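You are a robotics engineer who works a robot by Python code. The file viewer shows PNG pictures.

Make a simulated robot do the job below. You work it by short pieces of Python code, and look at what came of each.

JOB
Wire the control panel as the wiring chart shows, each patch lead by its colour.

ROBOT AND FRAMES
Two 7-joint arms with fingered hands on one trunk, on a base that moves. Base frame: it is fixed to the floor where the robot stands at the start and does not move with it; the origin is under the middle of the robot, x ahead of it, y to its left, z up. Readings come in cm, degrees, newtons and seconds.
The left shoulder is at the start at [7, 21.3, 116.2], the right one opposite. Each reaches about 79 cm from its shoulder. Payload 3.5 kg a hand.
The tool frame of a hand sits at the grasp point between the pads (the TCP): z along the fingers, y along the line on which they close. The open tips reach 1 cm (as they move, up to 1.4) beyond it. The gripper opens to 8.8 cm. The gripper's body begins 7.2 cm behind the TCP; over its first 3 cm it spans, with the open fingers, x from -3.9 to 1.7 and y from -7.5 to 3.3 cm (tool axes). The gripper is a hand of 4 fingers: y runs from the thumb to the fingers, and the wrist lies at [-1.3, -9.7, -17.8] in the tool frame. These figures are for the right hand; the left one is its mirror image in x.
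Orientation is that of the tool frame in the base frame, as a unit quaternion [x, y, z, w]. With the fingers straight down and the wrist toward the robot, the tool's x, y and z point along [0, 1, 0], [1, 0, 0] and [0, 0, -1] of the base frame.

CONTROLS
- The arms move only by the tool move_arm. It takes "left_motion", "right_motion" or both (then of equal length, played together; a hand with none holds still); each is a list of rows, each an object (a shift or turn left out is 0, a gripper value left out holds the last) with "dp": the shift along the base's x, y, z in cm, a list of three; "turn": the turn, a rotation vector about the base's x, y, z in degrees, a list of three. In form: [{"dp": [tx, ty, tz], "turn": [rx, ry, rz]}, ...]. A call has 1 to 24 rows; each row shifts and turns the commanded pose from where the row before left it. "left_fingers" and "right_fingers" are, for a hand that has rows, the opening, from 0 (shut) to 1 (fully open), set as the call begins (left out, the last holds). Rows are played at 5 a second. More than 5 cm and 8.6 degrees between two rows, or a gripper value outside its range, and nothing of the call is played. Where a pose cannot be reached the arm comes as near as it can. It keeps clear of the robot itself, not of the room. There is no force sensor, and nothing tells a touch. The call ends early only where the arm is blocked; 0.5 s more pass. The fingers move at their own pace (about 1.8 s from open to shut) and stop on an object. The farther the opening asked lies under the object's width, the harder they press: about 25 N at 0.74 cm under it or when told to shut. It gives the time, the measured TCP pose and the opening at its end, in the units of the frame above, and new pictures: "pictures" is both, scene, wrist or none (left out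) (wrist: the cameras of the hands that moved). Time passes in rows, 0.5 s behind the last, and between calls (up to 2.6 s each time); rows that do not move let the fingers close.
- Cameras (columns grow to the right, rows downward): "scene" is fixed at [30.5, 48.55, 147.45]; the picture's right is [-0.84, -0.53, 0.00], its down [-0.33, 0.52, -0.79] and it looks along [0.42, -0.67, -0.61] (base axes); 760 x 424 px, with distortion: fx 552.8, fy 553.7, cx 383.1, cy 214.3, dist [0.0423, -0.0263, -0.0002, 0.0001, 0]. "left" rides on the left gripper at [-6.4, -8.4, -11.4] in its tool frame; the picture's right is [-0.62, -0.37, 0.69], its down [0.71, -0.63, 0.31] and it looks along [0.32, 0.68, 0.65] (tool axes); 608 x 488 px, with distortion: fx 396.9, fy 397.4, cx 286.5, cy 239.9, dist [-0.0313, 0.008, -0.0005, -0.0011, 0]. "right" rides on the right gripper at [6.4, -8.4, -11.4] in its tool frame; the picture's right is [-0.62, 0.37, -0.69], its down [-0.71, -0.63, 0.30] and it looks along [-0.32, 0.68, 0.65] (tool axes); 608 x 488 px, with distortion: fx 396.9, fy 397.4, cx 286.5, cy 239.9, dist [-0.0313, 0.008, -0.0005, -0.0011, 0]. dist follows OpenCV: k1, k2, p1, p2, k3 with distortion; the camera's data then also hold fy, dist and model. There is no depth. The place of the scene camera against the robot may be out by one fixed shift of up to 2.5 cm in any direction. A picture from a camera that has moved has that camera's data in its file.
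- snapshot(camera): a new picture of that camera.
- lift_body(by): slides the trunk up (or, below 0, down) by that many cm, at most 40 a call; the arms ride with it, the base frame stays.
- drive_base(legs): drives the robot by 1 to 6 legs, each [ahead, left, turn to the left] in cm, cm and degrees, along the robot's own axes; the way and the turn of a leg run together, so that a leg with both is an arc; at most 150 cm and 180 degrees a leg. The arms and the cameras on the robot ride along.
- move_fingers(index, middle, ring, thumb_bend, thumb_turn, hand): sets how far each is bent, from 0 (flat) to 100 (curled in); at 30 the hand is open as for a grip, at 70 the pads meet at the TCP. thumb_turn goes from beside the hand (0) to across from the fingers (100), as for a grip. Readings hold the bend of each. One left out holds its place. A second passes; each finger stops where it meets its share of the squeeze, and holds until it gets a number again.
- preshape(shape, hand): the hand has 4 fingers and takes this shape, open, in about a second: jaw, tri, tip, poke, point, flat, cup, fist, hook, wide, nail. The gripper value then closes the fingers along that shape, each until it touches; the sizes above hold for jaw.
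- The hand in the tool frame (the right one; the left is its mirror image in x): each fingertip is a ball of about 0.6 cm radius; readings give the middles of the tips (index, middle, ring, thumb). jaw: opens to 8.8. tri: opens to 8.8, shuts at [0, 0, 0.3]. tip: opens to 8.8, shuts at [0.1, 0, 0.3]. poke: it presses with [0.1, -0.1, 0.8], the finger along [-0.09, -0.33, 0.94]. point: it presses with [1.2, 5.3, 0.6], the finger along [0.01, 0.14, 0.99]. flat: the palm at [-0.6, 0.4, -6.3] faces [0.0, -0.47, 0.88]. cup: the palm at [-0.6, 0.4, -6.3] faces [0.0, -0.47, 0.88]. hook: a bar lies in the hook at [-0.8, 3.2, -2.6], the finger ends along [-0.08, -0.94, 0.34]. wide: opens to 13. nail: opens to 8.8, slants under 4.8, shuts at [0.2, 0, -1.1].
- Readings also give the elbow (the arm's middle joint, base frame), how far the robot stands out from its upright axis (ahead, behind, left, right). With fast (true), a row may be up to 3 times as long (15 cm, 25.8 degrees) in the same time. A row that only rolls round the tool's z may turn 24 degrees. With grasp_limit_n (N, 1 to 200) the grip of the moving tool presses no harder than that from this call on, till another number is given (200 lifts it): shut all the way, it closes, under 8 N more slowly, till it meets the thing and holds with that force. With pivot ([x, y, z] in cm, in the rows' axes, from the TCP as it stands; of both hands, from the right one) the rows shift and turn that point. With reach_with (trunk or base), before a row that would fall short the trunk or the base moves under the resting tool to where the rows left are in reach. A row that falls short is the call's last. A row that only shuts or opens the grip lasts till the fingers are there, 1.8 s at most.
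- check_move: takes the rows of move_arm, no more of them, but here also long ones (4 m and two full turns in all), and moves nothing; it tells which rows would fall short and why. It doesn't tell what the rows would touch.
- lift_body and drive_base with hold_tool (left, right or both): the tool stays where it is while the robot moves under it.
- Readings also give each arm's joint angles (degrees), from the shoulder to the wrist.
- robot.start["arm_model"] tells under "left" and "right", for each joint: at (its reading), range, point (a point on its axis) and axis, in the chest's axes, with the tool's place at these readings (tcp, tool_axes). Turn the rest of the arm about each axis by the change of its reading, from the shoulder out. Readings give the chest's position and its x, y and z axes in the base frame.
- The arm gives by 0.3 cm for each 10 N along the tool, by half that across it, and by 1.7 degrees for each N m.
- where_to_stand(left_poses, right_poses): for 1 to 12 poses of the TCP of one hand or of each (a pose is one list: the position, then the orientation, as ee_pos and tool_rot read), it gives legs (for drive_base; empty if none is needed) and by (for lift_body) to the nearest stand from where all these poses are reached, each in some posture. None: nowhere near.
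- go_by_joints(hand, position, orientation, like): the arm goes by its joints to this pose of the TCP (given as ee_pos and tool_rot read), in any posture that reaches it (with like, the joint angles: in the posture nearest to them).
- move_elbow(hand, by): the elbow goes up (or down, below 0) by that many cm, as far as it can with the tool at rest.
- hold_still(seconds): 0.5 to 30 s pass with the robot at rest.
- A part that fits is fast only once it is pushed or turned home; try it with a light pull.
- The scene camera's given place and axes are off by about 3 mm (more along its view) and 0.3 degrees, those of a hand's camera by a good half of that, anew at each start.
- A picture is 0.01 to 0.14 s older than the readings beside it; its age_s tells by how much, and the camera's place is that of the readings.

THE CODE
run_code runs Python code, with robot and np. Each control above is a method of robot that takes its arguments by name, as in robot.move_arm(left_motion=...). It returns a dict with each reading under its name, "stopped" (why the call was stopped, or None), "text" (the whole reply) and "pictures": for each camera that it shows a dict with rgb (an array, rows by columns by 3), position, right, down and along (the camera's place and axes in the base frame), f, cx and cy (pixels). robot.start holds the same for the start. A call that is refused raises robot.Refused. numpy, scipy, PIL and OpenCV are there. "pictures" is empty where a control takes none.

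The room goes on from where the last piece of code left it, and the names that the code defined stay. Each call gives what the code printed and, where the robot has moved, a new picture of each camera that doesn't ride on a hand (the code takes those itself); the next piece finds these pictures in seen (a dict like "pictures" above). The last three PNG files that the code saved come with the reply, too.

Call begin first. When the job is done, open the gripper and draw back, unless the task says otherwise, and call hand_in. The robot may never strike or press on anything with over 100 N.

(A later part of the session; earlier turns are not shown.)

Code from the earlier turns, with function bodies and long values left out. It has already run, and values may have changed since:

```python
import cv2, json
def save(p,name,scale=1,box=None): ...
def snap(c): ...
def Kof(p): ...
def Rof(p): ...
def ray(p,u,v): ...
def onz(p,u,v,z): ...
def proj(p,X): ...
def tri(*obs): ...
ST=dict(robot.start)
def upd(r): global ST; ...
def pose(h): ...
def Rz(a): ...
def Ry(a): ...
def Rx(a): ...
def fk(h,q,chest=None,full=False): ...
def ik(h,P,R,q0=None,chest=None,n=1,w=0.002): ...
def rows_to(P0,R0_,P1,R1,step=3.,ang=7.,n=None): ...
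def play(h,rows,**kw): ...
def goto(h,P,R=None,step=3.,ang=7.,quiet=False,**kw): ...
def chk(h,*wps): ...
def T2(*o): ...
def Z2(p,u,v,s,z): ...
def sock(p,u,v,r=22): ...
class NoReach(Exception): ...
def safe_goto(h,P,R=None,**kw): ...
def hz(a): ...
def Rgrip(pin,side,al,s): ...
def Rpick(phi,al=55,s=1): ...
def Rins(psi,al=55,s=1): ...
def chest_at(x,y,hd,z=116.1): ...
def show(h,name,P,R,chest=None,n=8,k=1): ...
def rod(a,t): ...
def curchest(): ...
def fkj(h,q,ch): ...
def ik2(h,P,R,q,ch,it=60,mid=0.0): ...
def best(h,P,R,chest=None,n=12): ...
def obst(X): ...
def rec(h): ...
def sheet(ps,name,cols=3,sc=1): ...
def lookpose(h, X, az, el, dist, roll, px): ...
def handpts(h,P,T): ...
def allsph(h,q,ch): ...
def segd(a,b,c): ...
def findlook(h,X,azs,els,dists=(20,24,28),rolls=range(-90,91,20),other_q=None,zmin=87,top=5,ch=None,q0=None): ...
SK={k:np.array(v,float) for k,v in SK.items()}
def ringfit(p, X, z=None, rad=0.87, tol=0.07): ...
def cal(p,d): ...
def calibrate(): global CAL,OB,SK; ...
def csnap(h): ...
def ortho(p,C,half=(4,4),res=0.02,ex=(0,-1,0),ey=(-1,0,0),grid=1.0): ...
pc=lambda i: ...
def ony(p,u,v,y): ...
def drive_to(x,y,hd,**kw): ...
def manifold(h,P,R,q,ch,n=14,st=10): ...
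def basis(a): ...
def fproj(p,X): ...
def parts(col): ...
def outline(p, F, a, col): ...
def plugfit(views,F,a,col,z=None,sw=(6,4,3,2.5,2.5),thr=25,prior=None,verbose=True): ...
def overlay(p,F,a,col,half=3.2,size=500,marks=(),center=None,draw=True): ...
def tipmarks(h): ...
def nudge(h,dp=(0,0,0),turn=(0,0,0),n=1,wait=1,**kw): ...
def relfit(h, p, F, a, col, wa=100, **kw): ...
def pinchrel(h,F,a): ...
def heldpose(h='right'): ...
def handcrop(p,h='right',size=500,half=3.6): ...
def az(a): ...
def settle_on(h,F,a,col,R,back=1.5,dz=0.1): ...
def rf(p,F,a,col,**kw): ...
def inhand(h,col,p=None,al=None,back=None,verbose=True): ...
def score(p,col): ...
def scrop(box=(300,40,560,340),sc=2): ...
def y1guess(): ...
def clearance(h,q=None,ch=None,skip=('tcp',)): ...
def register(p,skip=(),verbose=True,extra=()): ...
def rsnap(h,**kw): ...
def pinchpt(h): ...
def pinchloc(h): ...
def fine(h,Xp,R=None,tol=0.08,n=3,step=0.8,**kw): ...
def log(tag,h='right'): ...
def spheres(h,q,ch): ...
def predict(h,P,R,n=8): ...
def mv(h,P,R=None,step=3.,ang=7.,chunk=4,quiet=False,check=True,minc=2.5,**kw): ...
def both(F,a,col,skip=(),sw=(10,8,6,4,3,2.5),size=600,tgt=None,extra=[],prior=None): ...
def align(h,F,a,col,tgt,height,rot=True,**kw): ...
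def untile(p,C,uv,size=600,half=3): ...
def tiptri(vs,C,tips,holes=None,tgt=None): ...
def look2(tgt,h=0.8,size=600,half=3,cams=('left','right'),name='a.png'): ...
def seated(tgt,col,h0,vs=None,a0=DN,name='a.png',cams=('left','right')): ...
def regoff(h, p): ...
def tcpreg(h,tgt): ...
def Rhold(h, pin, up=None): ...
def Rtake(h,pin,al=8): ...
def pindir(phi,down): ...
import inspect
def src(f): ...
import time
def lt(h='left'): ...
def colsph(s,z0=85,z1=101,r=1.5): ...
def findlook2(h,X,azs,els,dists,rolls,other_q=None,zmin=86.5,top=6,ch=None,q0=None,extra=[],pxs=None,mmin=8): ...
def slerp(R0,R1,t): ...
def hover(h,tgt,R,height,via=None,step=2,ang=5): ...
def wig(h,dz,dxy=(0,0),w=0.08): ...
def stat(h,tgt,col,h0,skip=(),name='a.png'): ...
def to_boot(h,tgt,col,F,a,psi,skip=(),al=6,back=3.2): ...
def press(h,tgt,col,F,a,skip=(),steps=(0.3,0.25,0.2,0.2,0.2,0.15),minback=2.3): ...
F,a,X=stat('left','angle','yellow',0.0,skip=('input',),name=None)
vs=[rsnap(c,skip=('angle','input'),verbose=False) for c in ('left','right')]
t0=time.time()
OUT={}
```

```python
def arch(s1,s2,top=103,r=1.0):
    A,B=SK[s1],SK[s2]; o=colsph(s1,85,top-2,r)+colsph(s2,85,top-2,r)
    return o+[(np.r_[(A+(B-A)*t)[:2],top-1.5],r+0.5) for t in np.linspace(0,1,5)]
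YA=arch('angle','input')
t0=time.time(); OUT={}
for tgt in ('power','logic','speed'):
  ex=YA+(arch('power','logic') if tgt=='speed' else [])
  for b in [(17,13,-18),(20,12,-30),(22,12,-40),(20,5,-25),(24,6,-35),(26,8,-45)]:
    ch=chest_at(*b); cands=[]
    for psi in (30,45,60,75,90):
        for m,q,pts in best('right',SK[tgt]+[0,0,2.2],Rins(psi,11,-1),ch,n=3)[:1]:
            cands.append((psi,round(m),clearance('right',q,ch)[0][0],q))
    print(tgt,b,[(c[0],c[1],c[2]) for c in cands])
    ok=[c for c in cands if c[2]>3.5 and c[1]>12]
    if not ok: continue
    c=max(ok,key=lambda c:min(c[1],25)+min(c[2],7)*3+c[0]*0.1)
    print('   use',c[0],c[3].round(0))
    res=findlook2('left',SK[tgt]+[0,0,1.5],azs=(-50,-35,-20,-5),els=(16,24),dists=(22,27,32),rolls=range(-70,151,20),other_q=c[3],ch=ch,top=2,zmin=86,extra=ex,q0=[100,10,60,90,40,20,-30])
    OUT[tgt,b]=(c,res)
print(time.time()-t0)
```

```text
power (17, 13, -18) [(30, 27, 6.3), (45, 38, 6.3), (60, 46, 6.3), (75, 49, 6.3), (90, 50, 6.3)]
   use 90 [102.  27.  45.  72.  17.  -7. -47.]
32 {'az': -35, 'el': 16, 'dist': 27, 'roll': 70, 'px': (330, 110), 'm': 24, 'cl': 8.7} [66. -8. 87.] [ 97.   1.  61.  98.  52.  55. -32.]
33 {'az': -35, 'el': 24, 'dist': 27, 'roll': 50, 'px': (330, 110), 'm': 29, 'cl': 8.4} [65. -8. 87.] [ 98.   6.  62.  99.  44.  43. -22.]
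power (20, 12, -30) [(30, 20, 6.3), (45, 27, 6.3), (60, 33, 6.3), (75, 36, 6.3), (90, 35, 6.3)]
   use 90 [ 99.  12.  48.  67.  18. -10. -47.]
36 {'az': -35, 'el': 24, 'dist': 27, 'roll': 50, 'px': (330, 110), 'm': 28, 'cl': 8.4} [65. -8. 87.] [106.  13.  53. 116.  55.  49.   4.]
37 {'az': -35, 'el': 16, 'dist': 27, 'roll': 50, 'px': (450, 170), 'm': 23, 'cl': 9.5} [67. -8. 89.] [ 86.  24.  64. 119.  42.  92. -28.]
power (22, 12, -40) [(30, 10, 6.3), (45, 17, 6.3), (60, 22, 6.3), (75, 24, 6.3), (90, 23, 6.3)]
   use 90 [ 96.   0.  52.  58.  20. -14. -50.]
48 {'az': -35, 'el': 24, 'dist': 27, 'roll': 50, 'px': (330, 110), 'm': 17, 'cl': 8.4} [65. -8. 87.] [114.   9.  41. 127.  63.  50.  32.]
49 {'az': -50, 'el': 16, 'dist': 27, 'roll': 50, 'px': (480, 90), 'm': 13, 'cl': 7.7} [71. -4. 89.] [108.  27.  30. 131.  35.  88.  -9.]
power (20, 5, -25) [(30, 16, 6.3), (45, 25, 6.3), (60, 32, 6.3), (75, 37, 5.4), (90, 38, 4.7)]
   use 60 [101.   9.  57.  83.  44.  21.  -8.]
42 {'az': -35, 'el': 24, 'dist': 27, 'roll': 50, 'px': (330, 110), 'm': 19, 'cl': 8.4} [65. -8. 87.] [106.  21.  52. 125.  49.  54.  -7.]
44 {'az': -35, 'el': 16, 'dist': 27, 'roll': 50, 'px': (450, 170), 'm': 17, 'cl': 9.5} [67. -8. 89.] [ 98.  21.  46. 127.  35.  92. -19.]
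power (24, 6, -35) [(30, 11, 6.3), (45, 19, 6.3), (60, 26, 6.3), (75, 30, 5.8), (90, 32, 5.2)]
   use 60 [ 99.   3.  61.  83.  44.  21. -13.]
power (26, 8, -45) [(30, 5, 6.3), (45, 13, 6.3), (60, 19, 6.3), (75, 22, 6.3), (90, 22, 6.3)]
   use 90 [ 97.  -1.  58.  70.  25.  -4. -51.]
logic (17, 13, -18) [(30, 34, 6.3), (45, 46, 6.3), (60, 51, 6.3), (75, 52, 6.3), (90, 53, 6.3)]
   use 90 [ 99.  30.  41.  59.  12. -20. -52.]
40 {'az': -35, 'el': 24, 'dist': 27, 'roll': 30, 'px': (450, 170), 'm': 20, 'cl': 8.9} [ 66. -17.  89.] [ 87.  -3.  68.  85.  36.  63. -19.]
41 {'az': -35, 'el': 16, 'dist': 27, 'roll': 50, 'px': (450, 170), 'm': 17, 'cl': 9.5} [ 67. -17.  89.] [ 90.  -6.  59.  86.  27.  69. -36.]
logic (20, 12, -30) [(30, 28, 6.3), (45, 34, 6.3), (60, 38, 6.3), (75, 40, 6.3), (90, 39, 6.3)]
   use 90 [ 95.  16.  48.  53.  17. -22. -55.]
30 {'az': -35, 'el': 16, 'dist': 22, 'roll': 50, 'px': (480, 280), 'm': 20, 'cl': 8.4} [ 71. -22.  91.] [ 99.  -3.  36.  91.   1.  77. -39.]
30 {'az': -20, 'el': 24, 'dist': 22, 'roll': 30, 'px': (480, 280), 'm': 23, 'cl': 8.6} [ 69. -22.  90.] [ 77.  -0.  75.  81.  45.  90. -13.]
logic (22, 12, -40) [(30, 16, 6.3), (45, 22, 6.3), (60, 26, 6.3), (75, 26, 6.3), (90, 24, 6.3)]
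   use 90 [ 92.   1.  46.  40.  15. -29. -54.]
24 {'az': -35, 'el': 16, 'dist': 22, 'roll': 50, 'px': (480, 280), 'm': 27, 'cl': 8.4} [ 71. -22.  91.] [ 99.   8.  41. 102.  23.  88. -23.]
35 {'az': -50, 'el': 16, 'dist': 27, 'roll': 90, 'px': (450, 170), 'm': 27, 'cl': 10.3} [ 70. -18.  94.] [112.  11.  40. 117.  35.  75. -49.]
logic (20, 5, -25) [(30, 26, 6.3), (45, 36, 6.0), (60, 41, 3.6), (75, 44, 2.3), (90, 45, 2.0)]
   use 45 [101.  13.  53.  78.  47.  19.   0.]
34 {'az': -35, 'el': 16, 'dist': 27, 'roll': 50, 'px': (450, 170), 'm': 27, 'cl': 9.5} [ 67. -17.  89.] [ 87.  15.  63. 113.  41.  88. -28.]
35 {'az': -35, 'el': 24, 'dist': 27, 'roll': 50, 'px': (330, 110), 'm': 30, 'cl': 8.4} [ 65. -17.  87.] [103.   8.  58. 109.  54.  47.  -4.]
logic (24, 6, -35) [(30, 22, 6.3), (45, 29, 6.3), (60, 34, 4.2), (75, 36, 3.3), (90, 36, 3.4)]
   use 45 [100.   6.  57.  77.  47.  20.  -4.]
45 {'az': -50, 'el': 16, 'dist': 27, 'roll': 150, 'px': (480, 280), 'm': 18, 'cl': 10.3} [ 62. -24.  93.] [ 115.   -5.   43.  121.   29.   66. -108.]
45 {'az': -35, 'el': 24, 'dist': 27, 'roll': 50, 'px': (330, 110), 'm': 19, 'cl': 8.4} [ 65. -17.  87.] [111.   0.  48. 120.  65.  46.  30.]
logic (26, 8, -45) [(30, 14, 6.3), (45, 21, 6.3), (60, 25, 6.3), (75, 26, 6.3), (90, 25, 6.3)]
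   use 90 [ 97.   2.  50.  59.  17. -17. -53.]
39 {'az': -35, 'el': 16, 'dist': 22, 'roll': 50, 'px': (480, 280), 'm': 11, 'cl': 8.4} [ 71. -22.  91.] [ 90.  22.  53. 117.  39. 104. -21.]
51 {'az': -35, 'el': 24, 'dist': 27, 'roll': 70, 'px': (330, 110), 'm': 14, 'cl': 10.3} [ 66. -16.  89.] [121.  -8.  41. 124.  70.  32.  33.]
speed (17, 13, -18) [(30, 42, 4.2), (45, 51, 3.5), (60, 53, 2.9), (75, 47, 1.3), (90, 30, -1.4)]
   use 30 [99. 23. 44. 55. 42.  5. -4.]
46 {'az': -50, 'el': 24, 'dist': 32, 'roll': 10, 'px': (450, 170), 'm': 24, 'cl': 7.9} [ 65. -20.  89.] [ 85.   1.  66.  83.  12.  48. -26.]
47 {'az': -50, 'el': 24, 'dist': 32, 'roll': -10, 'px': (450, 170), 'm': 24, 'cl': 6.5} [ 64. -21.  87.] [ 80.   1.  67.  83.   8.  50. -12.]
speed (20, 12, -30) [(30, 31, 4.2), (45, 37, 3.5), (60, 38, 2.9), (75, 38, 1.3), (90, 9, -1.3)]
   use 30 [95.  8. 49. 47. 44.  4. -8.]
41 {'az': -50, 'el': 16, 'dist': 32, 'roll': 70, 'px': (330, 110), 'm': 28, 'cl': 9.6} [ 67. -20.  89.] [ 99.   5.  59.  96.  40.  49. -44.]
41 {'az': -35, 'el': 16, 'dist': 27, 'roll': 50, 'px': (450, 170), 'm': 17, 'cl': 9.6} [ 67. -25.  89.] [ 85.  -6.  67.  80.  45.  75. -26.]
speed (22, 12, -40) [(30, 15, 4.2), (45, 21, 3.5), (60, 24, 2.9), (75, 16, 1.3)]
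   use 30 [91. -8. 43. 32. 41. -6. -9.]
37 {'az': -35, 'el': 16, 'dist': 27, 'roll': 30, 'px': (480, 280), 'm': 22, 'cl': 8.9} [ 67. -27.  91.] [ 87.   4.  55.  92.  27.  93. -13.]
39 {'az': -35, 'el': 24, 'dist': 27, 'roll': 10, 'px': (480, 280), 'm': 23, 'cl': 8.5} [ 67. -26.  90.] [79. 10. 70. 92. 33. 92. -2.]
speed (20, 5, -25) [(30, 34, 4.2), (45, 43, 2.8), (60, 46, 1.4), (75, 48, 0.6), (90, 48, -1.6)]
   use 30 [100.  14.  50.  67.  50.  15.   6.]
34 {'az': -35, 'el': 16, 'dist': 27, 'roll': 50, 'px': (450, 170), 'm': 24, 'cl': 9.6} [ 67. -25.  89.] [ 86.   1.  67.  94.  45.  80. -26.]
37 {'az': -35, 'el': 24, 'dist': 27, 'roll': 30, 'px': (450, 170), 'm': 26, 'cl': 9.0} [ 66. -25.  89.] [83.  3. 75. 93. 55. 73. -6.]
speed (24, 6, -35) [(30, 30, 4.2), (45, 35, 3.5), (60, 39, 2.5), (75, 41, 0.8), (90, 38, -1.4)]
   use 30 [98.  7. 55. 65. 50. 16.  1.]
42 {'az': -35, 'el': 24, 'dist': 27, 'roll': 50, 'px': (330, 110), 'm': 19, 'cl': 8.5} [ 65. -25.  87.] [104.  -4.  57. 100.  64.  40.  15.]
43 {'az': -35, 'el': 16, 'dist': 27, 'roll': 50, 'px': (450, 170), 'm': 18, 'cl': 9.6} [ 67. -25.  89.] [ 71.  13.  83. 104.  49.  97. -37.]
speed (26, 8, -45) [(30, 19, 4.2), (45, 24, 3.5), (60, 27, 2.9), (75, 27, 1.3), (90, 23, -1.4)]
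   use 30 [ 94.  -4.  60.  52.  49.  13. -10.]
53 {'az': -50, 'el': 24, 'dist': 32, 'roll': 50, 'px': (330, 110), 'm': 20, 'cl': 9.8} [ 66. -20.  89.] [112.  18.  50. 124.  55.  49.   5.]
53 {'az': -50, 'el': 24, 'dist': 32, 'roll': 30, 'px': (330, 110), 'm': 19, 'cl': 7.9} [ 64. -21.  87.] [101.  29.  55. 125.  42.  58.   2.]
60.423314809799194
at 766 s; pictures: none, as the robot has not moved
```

```python
try:
    P,R=pose('right')
    mv('right',[65,-22,94],R,step=2)
    mv('right',[62,-26,98],Rins(70,28,-1),step=2,ang=6)
    upd(robot.preshape(shape='tri',hand='right')); upd(robot.preshape(shape='nail',hand='left'))
    play('right',[{}],fingers=0.36); play('left',[{}]*3,fingers=0.27)
    Rp=Rpick(-17,90,1)
    show('left','pick',[63,-5.8,80.0],Rp); show('left','high',[62,-6,122],Rpick(-17,90,1)); show('left','high45',[62,-6,122],Rz(-17)*Ry(-45)*Rz(17)*Rp)
    print(Rp.as_matrix().round(2))
except NoReach as e: print('NR',e)
```

```text
right [ 65.23 -21.97  93.95] err [ 0.23  0.03 -0.05] 0.1 q [125.  39.  17. 116. -19.  34. -75.] elb [ 31. -33. 127.] gap 2.68 [(6.4, 'elbow', 'wall'), (10.2, 'fore', 'wall')]
right [ 61.92 -26.27  97.98] err [-0.08 -0.27 -0.02] 0.3 q [139.  47.  20. 107.  10.  -4. -22.] elb [ 25. -34. 130.] gap 2.68 [(5.1, 'elbow', 'wall'), (7.0, 'fore', 'wall')]
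   pick margin 32 [ 95.   9.  47.  76.  11. -22. -96.] elbow [ 59.  24. 117.] wrist [67.  3. 98.]
   high margin 31 [139.   9.  60.  67.  29. -64. -77.] elbow [ 50.  27. 137.] wrist [ 66.   3. 140.]
   high45 margin 29 [141.  24.  78. 106.  43.  -7. -94.] elbow [ 50.  34. 137.] wrist [ 54.   7. 135.]
[[ 0.96 -0.29  0.  ]
 [-0.29 -0.96 -0.  ]
 [ 0.    0.   -1.  ]]
at 779 s; pictures: scene
```

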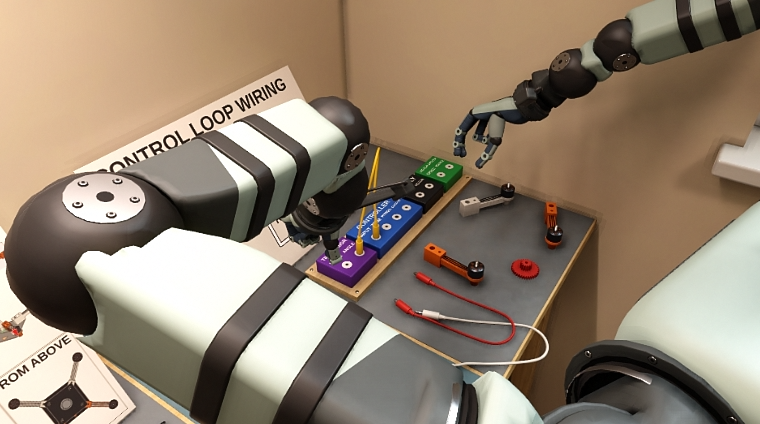

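```python
try:
    mv('left',[64,0,97],slerp(pose('left')[1],Rp,0.5),step=2.5,ang=7)
    p1=csnap('left')
    mv('left',[62.5,-5.8,91],Rp,step=2.5,ang=7)
    p2=csnap('left')
except NoReach as e: print('NR',e)
ps=snap('scene')
sheet([p1,p2],'w.png',cols=2)
```

```text
left [63.81  0.2  97.02] err [-0.19  0.2   0.02] 0.4 q [109.  33.  75. 110.  46.   5. -56.] elb [ 58.  36. 124.] gap 2.42 [(18.5, 'palm', 'panel'), (21.5, 'palm', 'table')]
left [62.44 -5.93 90.86] err [-0.06 -0.13 -0.14] 0.4 q [102.  18.  67.  86.  34. -22. -99.] elb [ 59.  28. 120.] gap 2.42 [(12.6, 'palm', 'panel'), (15.6, 'palm', 'table')]
at 784 s; pictures: scene, w.png
```

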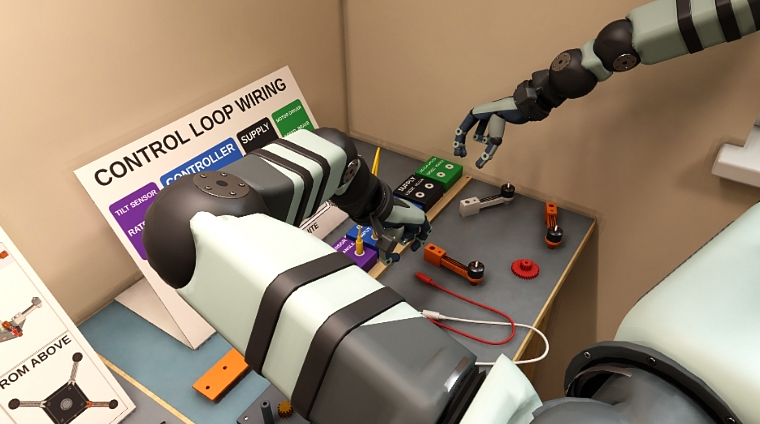

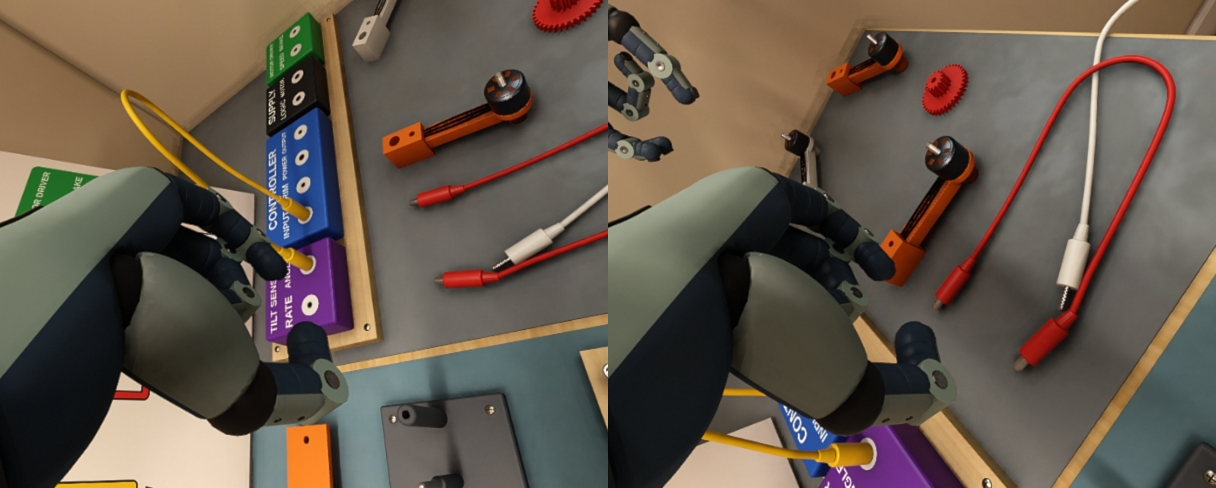

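```python
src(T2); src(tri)
Fr,ar=plugfit([p1,p2],[63.7,-6.0,80.55],hz(-17),'red',z=80.55,sw=(10,8,6,4,3,2.5))
Fr2,ar2=plugfit([p1,p2],[64.5,-13.4,80.55],hz(-8),'red',z=80.55,sw=(10,8,6,4,3,2.5))
def ray(p,u,v):
    K=np.array([[p['f'],0,p['cx']],[0,p['fy'],p['cy']],[0,0,1]]); x=cv2.undistortPoints(np.array([[[u,v]]],float),K,np.array(p['dist'],float))[0,0]
    d=Rof(p)@np.r_[x,1]; return d/np.linalg.norm(d)
def atz(p,u,v,z): d=ray(p,u,v); return p['position']+d*(z-p['position'][2])/d[2]
print('post base',atz(p1,436,418,80.6))
for z in (84,85,86): print(z,atz(p1,407,414,z))
sheet([overlay(p,Fr,ar,'red',size=500) for p in (p1,p2)],'a.png',cols=2)
```

```text
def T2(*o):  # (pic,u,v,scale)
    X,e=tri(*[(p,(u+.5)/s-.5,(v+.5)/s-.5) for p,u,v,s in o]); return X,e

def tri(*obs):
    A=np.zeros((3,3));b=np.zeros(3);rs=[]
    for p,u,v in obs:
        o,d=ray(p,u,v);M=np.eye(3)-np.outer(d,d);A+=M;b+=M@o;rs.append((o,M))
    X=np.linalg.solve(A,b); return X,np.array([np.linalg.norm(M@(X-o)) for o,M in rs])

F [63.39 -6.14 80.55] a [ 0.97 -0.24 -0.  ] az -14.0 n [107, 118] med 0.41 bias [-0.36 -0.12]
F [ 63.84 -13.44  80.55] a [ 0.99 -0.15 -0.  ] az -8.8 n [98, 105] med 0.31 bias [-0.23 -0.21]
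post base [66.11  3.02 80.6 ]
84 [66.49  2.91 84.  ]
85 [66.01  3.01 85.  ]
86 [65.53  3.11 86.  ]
at 784 s; pictures: a.png
```

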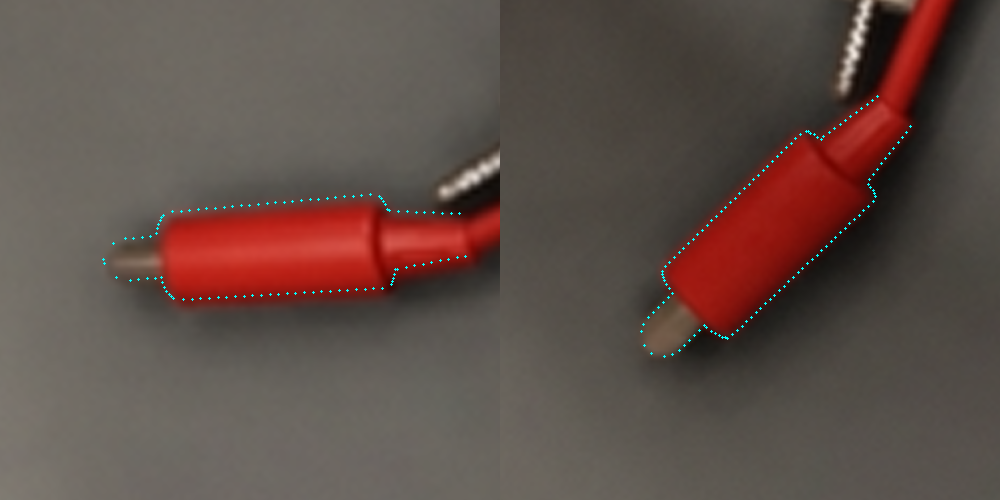

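```python
_rayd=ray
def ray(p,u,v):
    K=np.array([[p['f'],0,p['cx']],[0,p['fy'],p['cy']],[0,0,1]]); x=cv2.undistortPoints(np.array([[[u,v]]],float),K,np.array(p['dist'],float))[0,0]
    d=Rof(p)@np.r_[x,1]; return np.array(p['position'],float),d/np.linalg.norm(d)
def atz(p,u,v,z):
    o,d=ray(p,u,v); return o+d*(z-o[2])/d[2]
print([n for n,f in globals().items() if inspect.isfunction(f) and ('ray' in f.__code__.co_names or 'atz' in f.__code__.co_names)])
Rp=Rpick(az(ar),90,1)
print(ST['left_fingertips'],pinchloc('left'))
p,F_,a_=settle_on('left',Fr,ar,'red',Rp,back=0.75,dz=0.03)
print(pinchpt('left'),F_,ST['left_finger_gap'])
sheet([overlay(p,F_,a_,'red',size=600,marks=tipmarks('left')),scrop((360,240,480,360),5)],'a.png',cols=2)
```

```text
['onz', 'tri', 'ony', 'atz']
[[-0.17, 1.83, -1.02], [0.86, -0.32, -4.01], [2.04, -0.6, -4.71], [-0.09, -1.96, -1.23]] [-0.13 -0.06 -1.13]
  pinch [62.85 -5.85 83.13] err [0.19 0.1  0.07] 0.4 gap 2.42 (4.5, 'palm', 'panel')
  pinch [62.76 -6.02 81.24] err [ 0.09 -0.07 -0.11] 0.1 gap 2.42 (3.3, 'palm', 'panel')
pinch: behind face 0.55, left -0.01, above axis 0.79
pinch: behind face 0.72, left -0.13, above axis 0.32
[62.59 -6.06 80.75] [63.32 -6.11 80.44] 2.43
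at 788 s; pictures: scene, a.png
```

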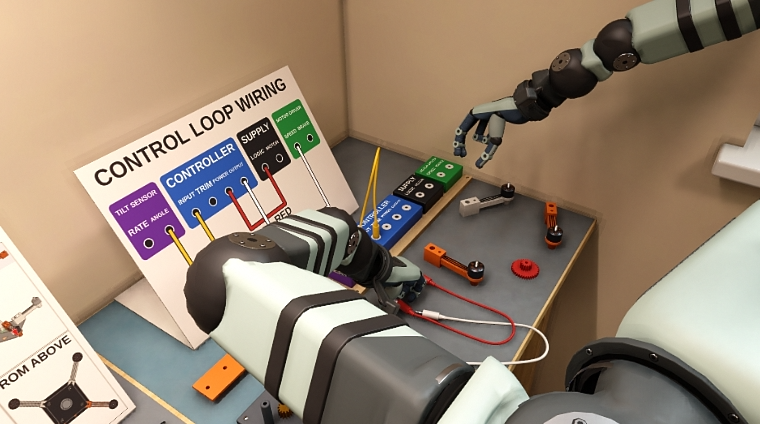

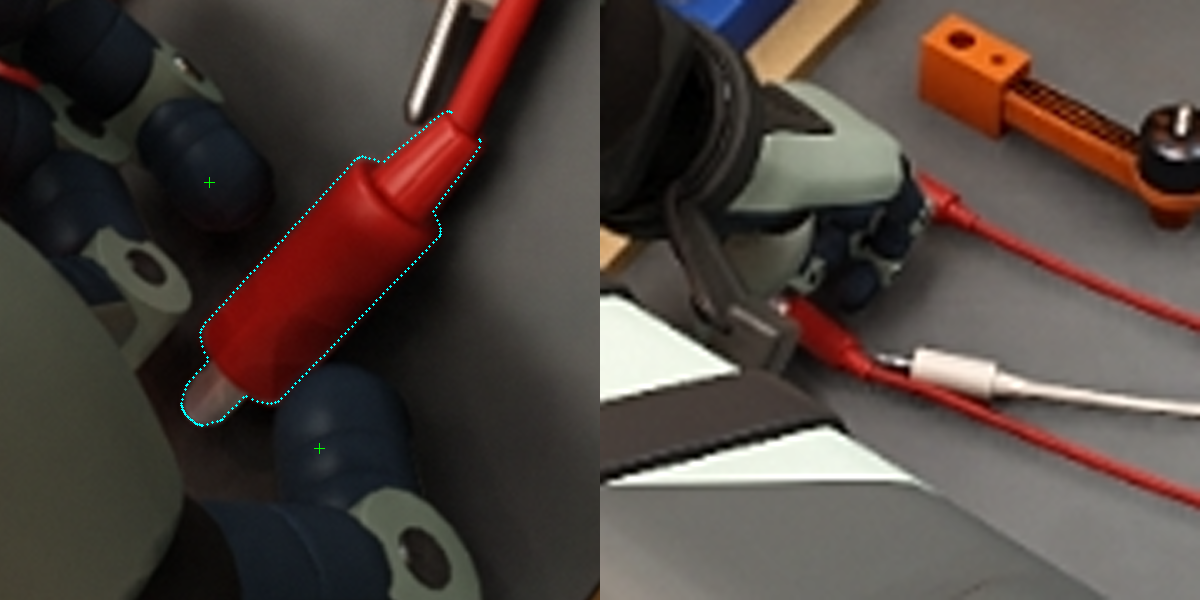

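```python
ims=[]
nudge('left',hz(az(ar)+90)*0.08+[0,0,-0.15],wait=1); print(pinchpt('left'))
play('left',[{}]*6,fingers=0.0,grasp_limit_n=5); log('shut','left')
nudge('left',[0,0,2.4],n=3,wait=1); log('lift','left')
play('left',[{}]*2,fingers=0.0,grasp_limit_n=8); 
ims.append(inhand('left','red',al=90,back=0.75)); log('8N','left')
sheet(ims,'a.png',cols=4)
```

```text
[62.52 -6.1  80.74]
shut 790.4 0.99 [-0.25, 0.97, -1.19] [0.74, -0.32, -4.57] [-0.19, -1.25, -1.19] [74.0, 97.0, 98.0, 50.0, 100.0]
lift 791.9 0.75 [-0.25, 0.86, -1.05] [0.72, -0.21, -4.8] [-0.19, -1.25, -1.19] [74.0, 100.0, 100.0, 50.0, 100.0]
in hand: alpha 87 yaw 8 back 0.79 off -0.17 gap 0.56
8N 792.7 0.56 [-0.44, 0.85, -0.97] [0.69, -0.25, -4.82] [-0.21, -1.19, -1.03] [74.0, 100.0, 100.0, 50.0, 100.0]
at 793 s; pictures: scene, a.png
```

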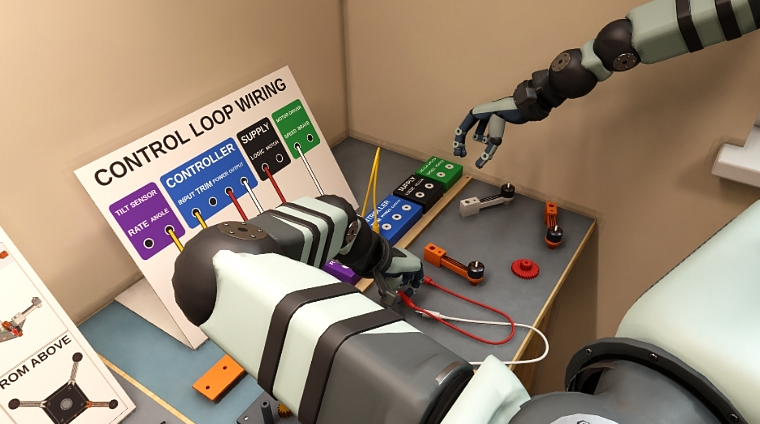

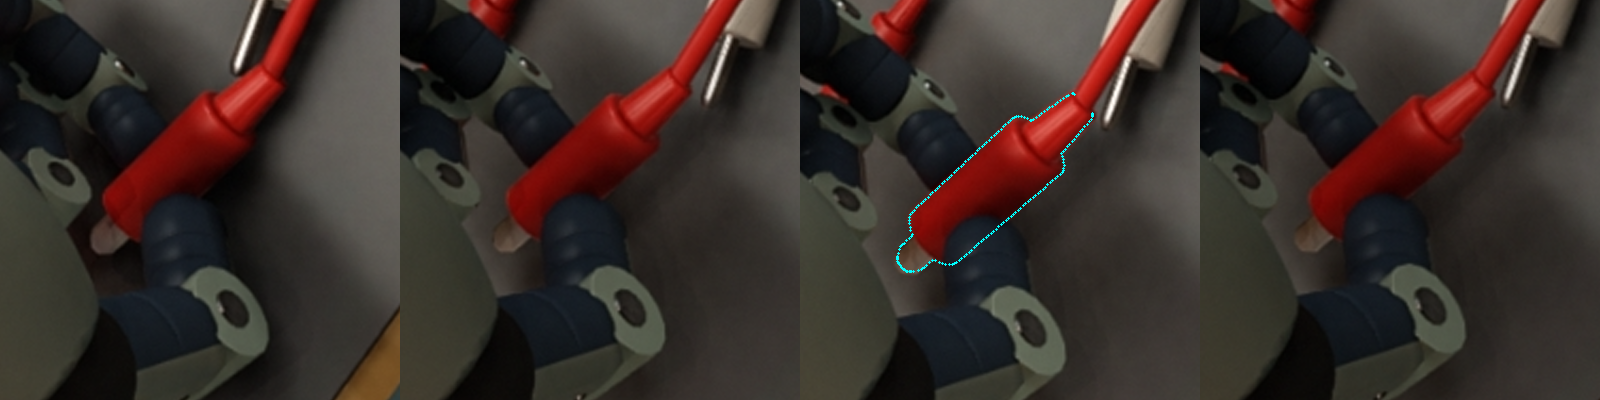

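```python
ims=[];sc=[]
ph=az(ar)
def pitchup(R,ph,d): return Rz(ph)*Ry(-d)*Rz(-ph)*R
try:
    mv('left',[61.5,-7,90],Rp,step=1.5); log('a','left'); sc.append(scrop((340,150,580,390),2))
    mv('left',[61,-9,100],pitchup(Rp,ph,15),step=1.5); log('b','left'); sc.append(scrop((340,150,580,390),2))
    mv('left',[61.5,-11,109],pitchup(Rp,ph,30),step=1.5); log('c','left'); sc.append(scrop((340,150,580,390),2))
except NoReach as e: print('NR',e)
sheet(ims+sc,'a.png',cols=3)
```

```text
left [61.44 -7.2  90.17] err [-0.06 -0.2   0.17] 0.4 q [ 99.  17.  70.  88.  35. -17. -96.] elb [ 59.  28. 120.] gap 0.64 [(12.3, 'palm', 'panel'), (14.8, 'palm', 'table')]
a 794.9 0.64 [-0.32, 0.79, -1.06] [0.69, -0.25, -4.82] [-0.21, -1.19, -1.03] [74.0, 100.0, 100.0, 50.0, 100.0]
left [60.88 -8.97 99.85] err [-0.12  0.03 -0.15] 0.4 q [113.  17.  74.  99.  39.  -7. -90.] elb [ 57.  28. 126.] gap 0.64 [(22.2, 'palm', 'panel'), (24.1, 'upper', 'scenecam')]
b 797.5 0.64 [-0.32, 0.79, -1.06] [0.69, -0.25, -4.82] [-0.21, -1.19, -1.03] [74.0, 100.0, 100.0, 50.0, 100.0]
left [ 61.62 -10.84 109.09] err [0.12 0.16 0.09] 0.3 q [124.  15.  78. 101.  43.  -2. -90.] elb [ 55.  28. 132.] gap 0.64 [(21.7, 'upper', 'scenecam'), (24.7, 'elbow', 'scenecam')]
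c 800.2 0.64 [-0.32, 0.79, -1.06] [0.69, -0.25, -4.82] [-0.21, -1.19, -1.03] [75.0, 100.0, 100.0, 50.0, 100.0]
at 801 s; pictures: scene, a.png
```

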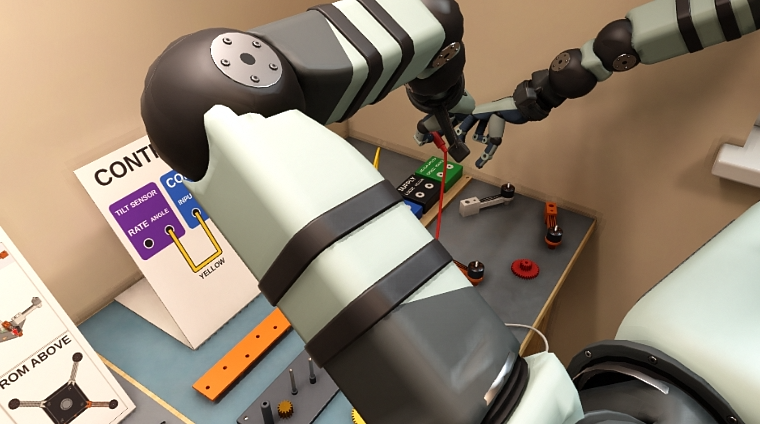

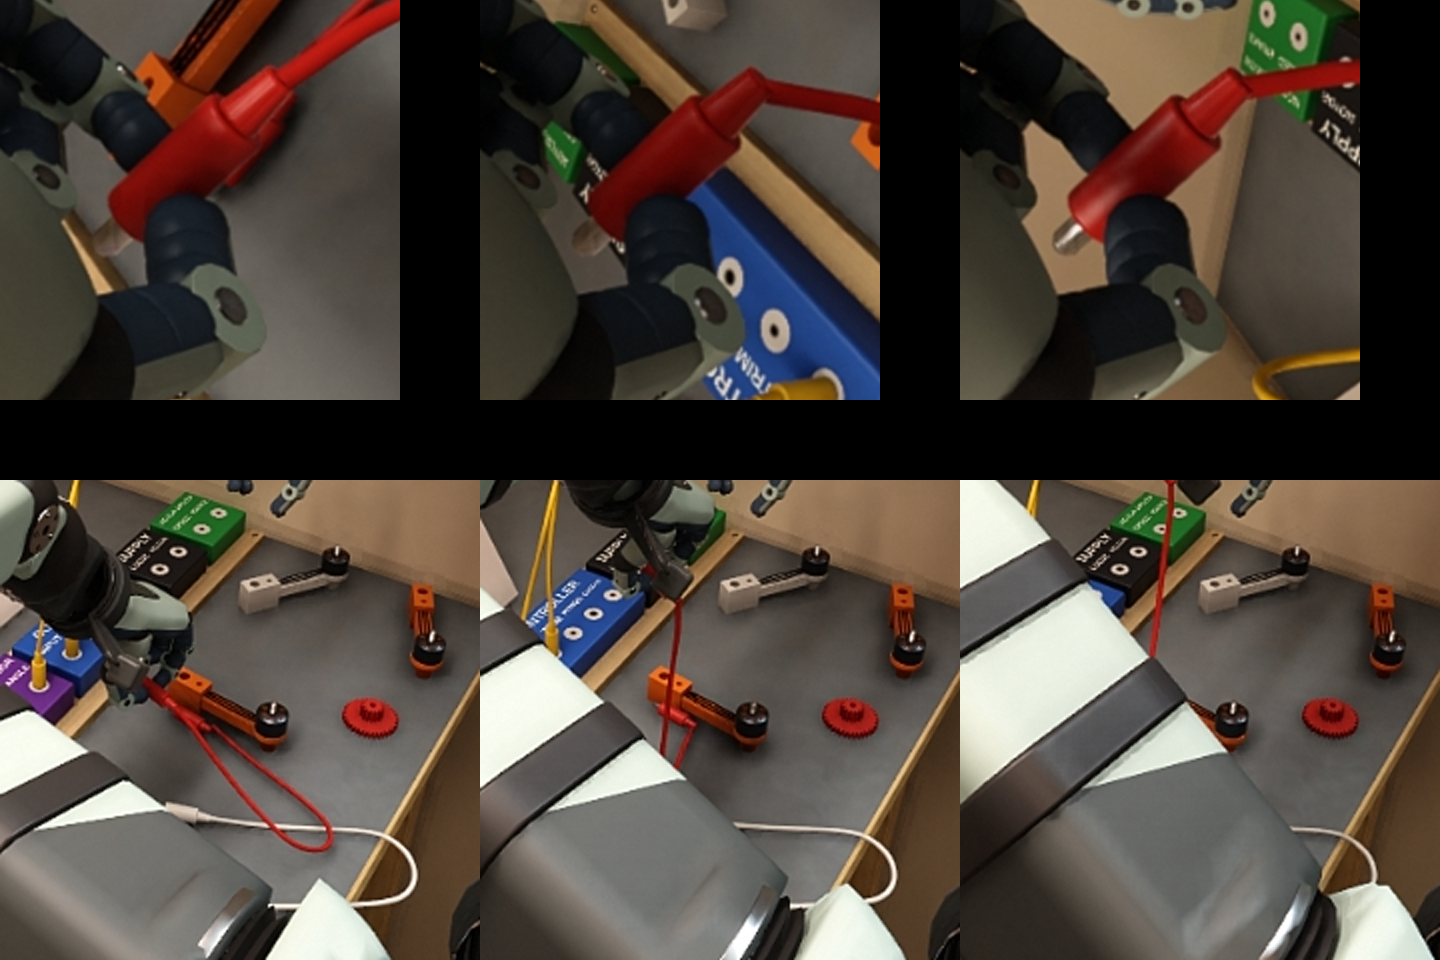

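```python
pl=csnap('left');pr=csnap('right'); sheet([pl,pr],'w.png',cols=2)
print(pr['position'],pr['along'])
```

```text
[ 54.31 -23.15 111.28] [ 0.65 -0.21 -0.73]
at 801 s; pictures: w.png
```

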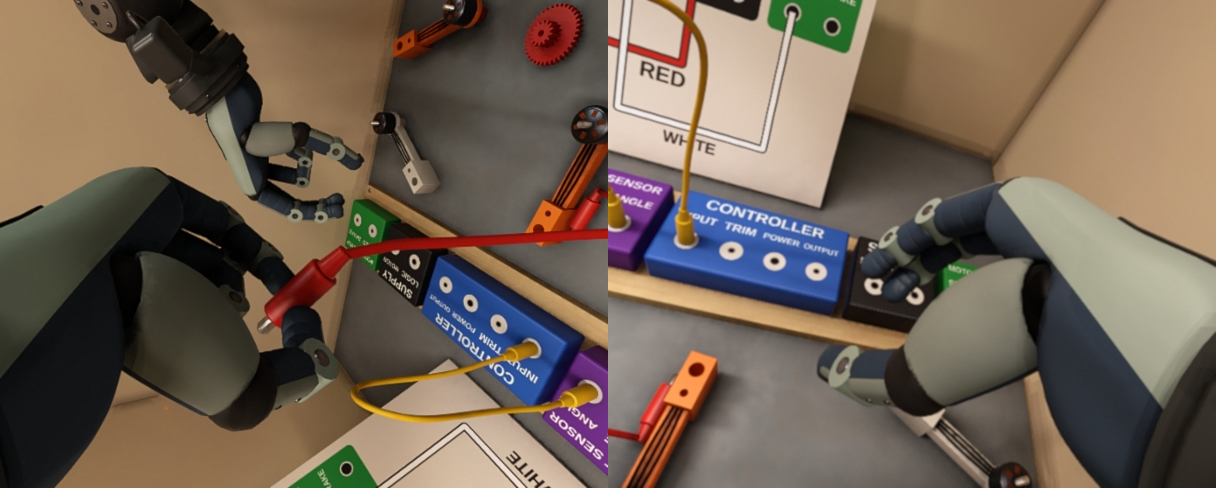

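```python
sc=[]
try:
    mv('left',[61.5,-2,112],pitchup(Rp,ph,32),step=1.5); sc.append(csnap('right'))
    mv('left',[62,-3,116],pitchup(Rp,ph,35),step=0.8); sc.append(csnap('right'))
except NoReach as e: print('NR',e)
sheet(sc+[csnap('left')],'a.png',cols=3)
```

```text
left [ 61.45  -2.14 112.15] err [-0.05 -0.14  0.15] 0.1 q [130.  31.  79. 116.  46.  -4. -90.] elb [ 54.  37. 133.] gap 0.62 [(18.7, 'upper', 'scenecam'), (19.0, 'elbow', 'scenecam')]
left [ 61.93  -3.11 115.89] err [-0.07 -0.11 -0.11] 0.3 q [134.  29.  80. 112.  48.  -6. -90.] elb [ 53.  36. 134.] gap 0.62 [(17.6, 'elbow', 'scenecam'), (17.9, 'upper', 'scenecam')]
at 805 s; pictures: scene, a.png
```

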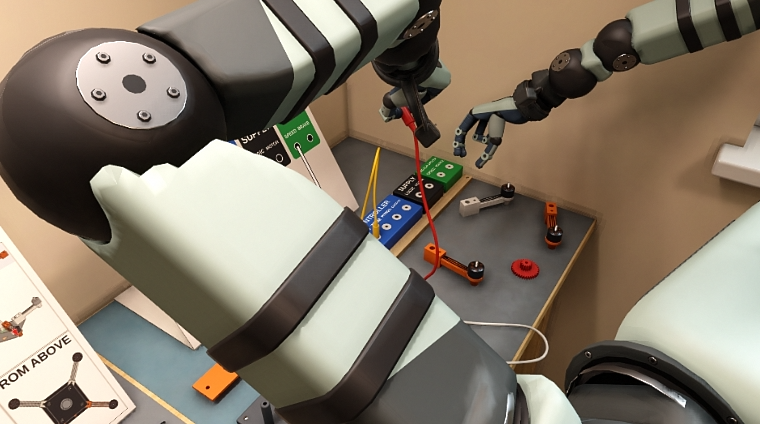

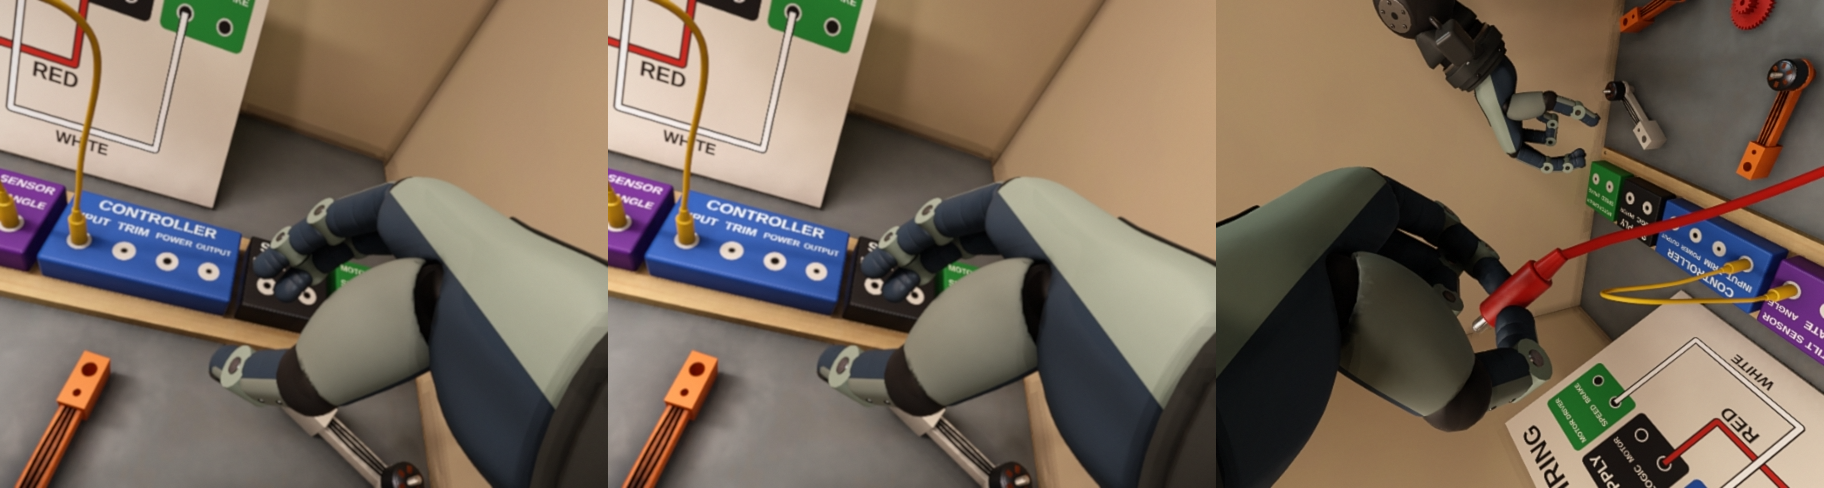

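```python
try:
    mv('left',[62.5,-5,121],pitchup(Rp,ph,40),step=0.8)
    mv('left',[63,-7,125],pitchup(Rp,ph,45),step=0.8)
    RT=Rins(75,30,-1)
    show('right','take',[59.5,-7,91],RT)
    mv('right',[58,-19,94],RT,step=2)
except NoReach as e: print('NR',e)
upd(robot.hold_still(seconds=2))
pl=csnap('left');pr=csnap('right');ps=snap('scene'); sheet([pl,pr],'w.png',cols=2)
```

```text
left [ 62.51  -4.94 121.03] err [0.01 0.06 0.03] 0.3 q [138.  25.  82. 105.  49.  -9. -93.] elb [ 51.  35. 136.] gap 0.59 [(16.3, 'elbow', 'scenecam'), (17.4, 'upper', 'scenecam')]
left [ 62.76  -6.89 124.92] err [-0.24  0.11 -0.08] 0.2 q [141.  21.  82.  99.  49.  -9. -95.] elb [ 49.  33. 138.] gap 0.59 [(15.6, 'elbow', 'scenecam'), (17.0, 'upper', 'scenecam')]
   take margin 21 [103.  44.  61. 123.  28.  29. -19.] elbow [ 32. -34. 120.] wrist [ 48. -14. 106.]
right [ 57.92 -18.95  94.08] err [-0.08  0.05  0.08] 0.4 q [136.  49.  19. 121.   5.   8. -26.] elb [ 25. -34. 128.] gap 3.1 [(4.5, 'elbow', 'wall'), (8.6, 'fore', 'wall')]
at 818 s; pictures: scene, w.png
```

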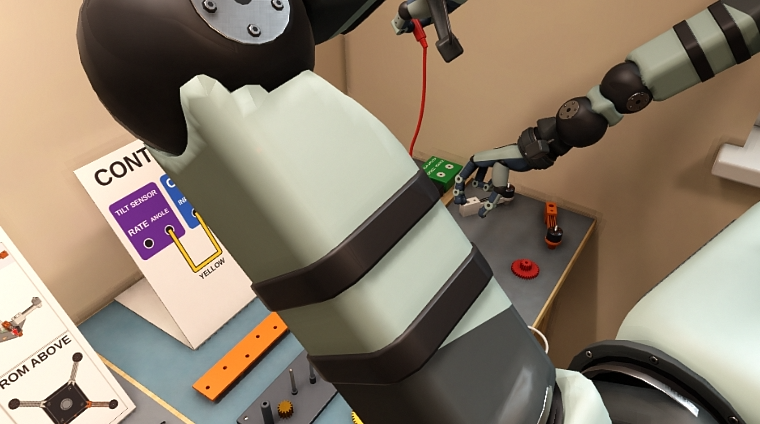

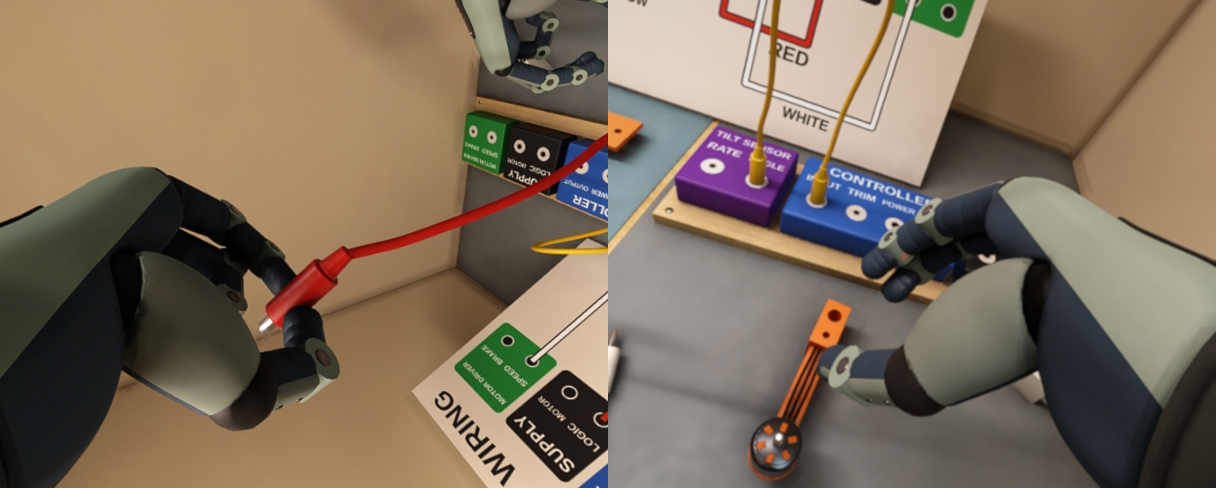

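```python
print(fproj(pr,np.array([[60,-6,88.],[60,-2,88],[56,-6,88],[60,-6,95]])))
try: mv('right',[55,-13.5,93],Rins(80,30,-1),step=2)
except NoReach as e: print('NR',e)
pr=csnap('right');save(pr,'w.png',scale=1.5)
```

```text
[[-12.63 266.91]
 [-97.22 243.37]
 [-70.52 338.7 ]
 [-60.38 158.49]]
right [ 54.96 -13.51  92.97] err [-0.04 -0.01 -0.03] 0.4 q [133.  47.  20. 129.   3.  15. -28.] elb [ 26. -34. 128.] gap 3.1 [(4.8, 'elbow', 'wall'), (10.5, 'fore', 'wall')]
at 823 s; pictures: scene, w.png
```

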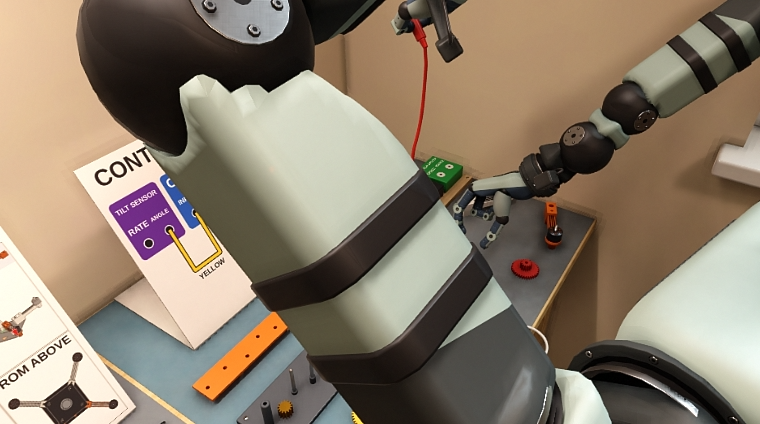

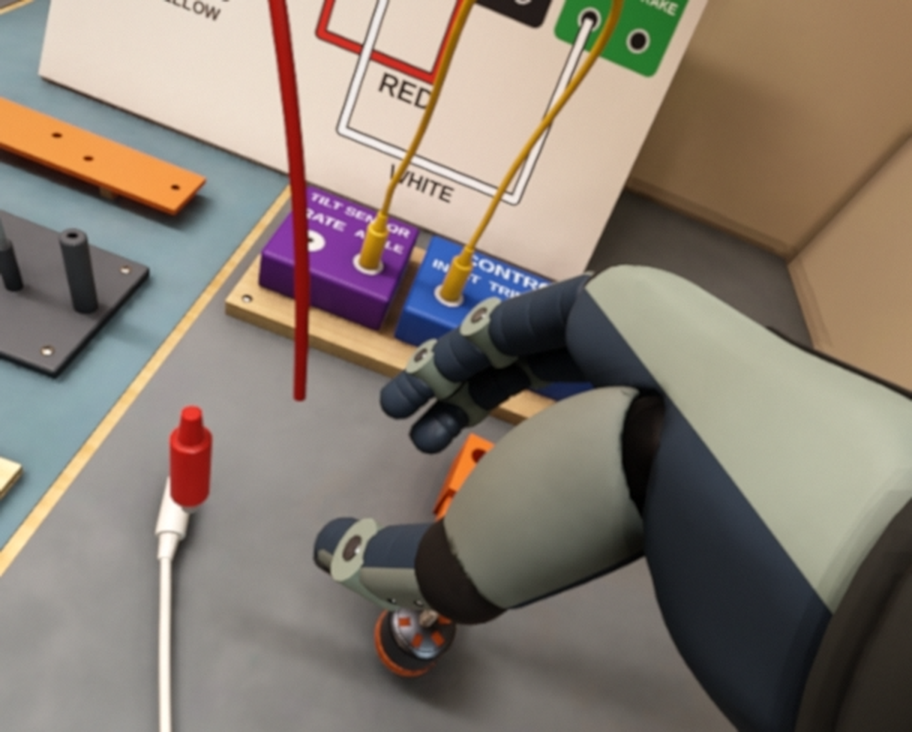

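```python
ps_=[csnap('right')]
for k in range(3):
    upd(robot.hold_still(seconds=0.5)); ps_.append(csnap('right'))
sheet([np.asarray(p['rgb'])[100:420,20:340] for p in ps_],'w.png',cols=2,sc=2)
print([p.get('age_s') for p in ps_])
```

```text
[0.099, 0.084, 0.082, 0.089]
at 828 s; pictures: scene, w.png
```

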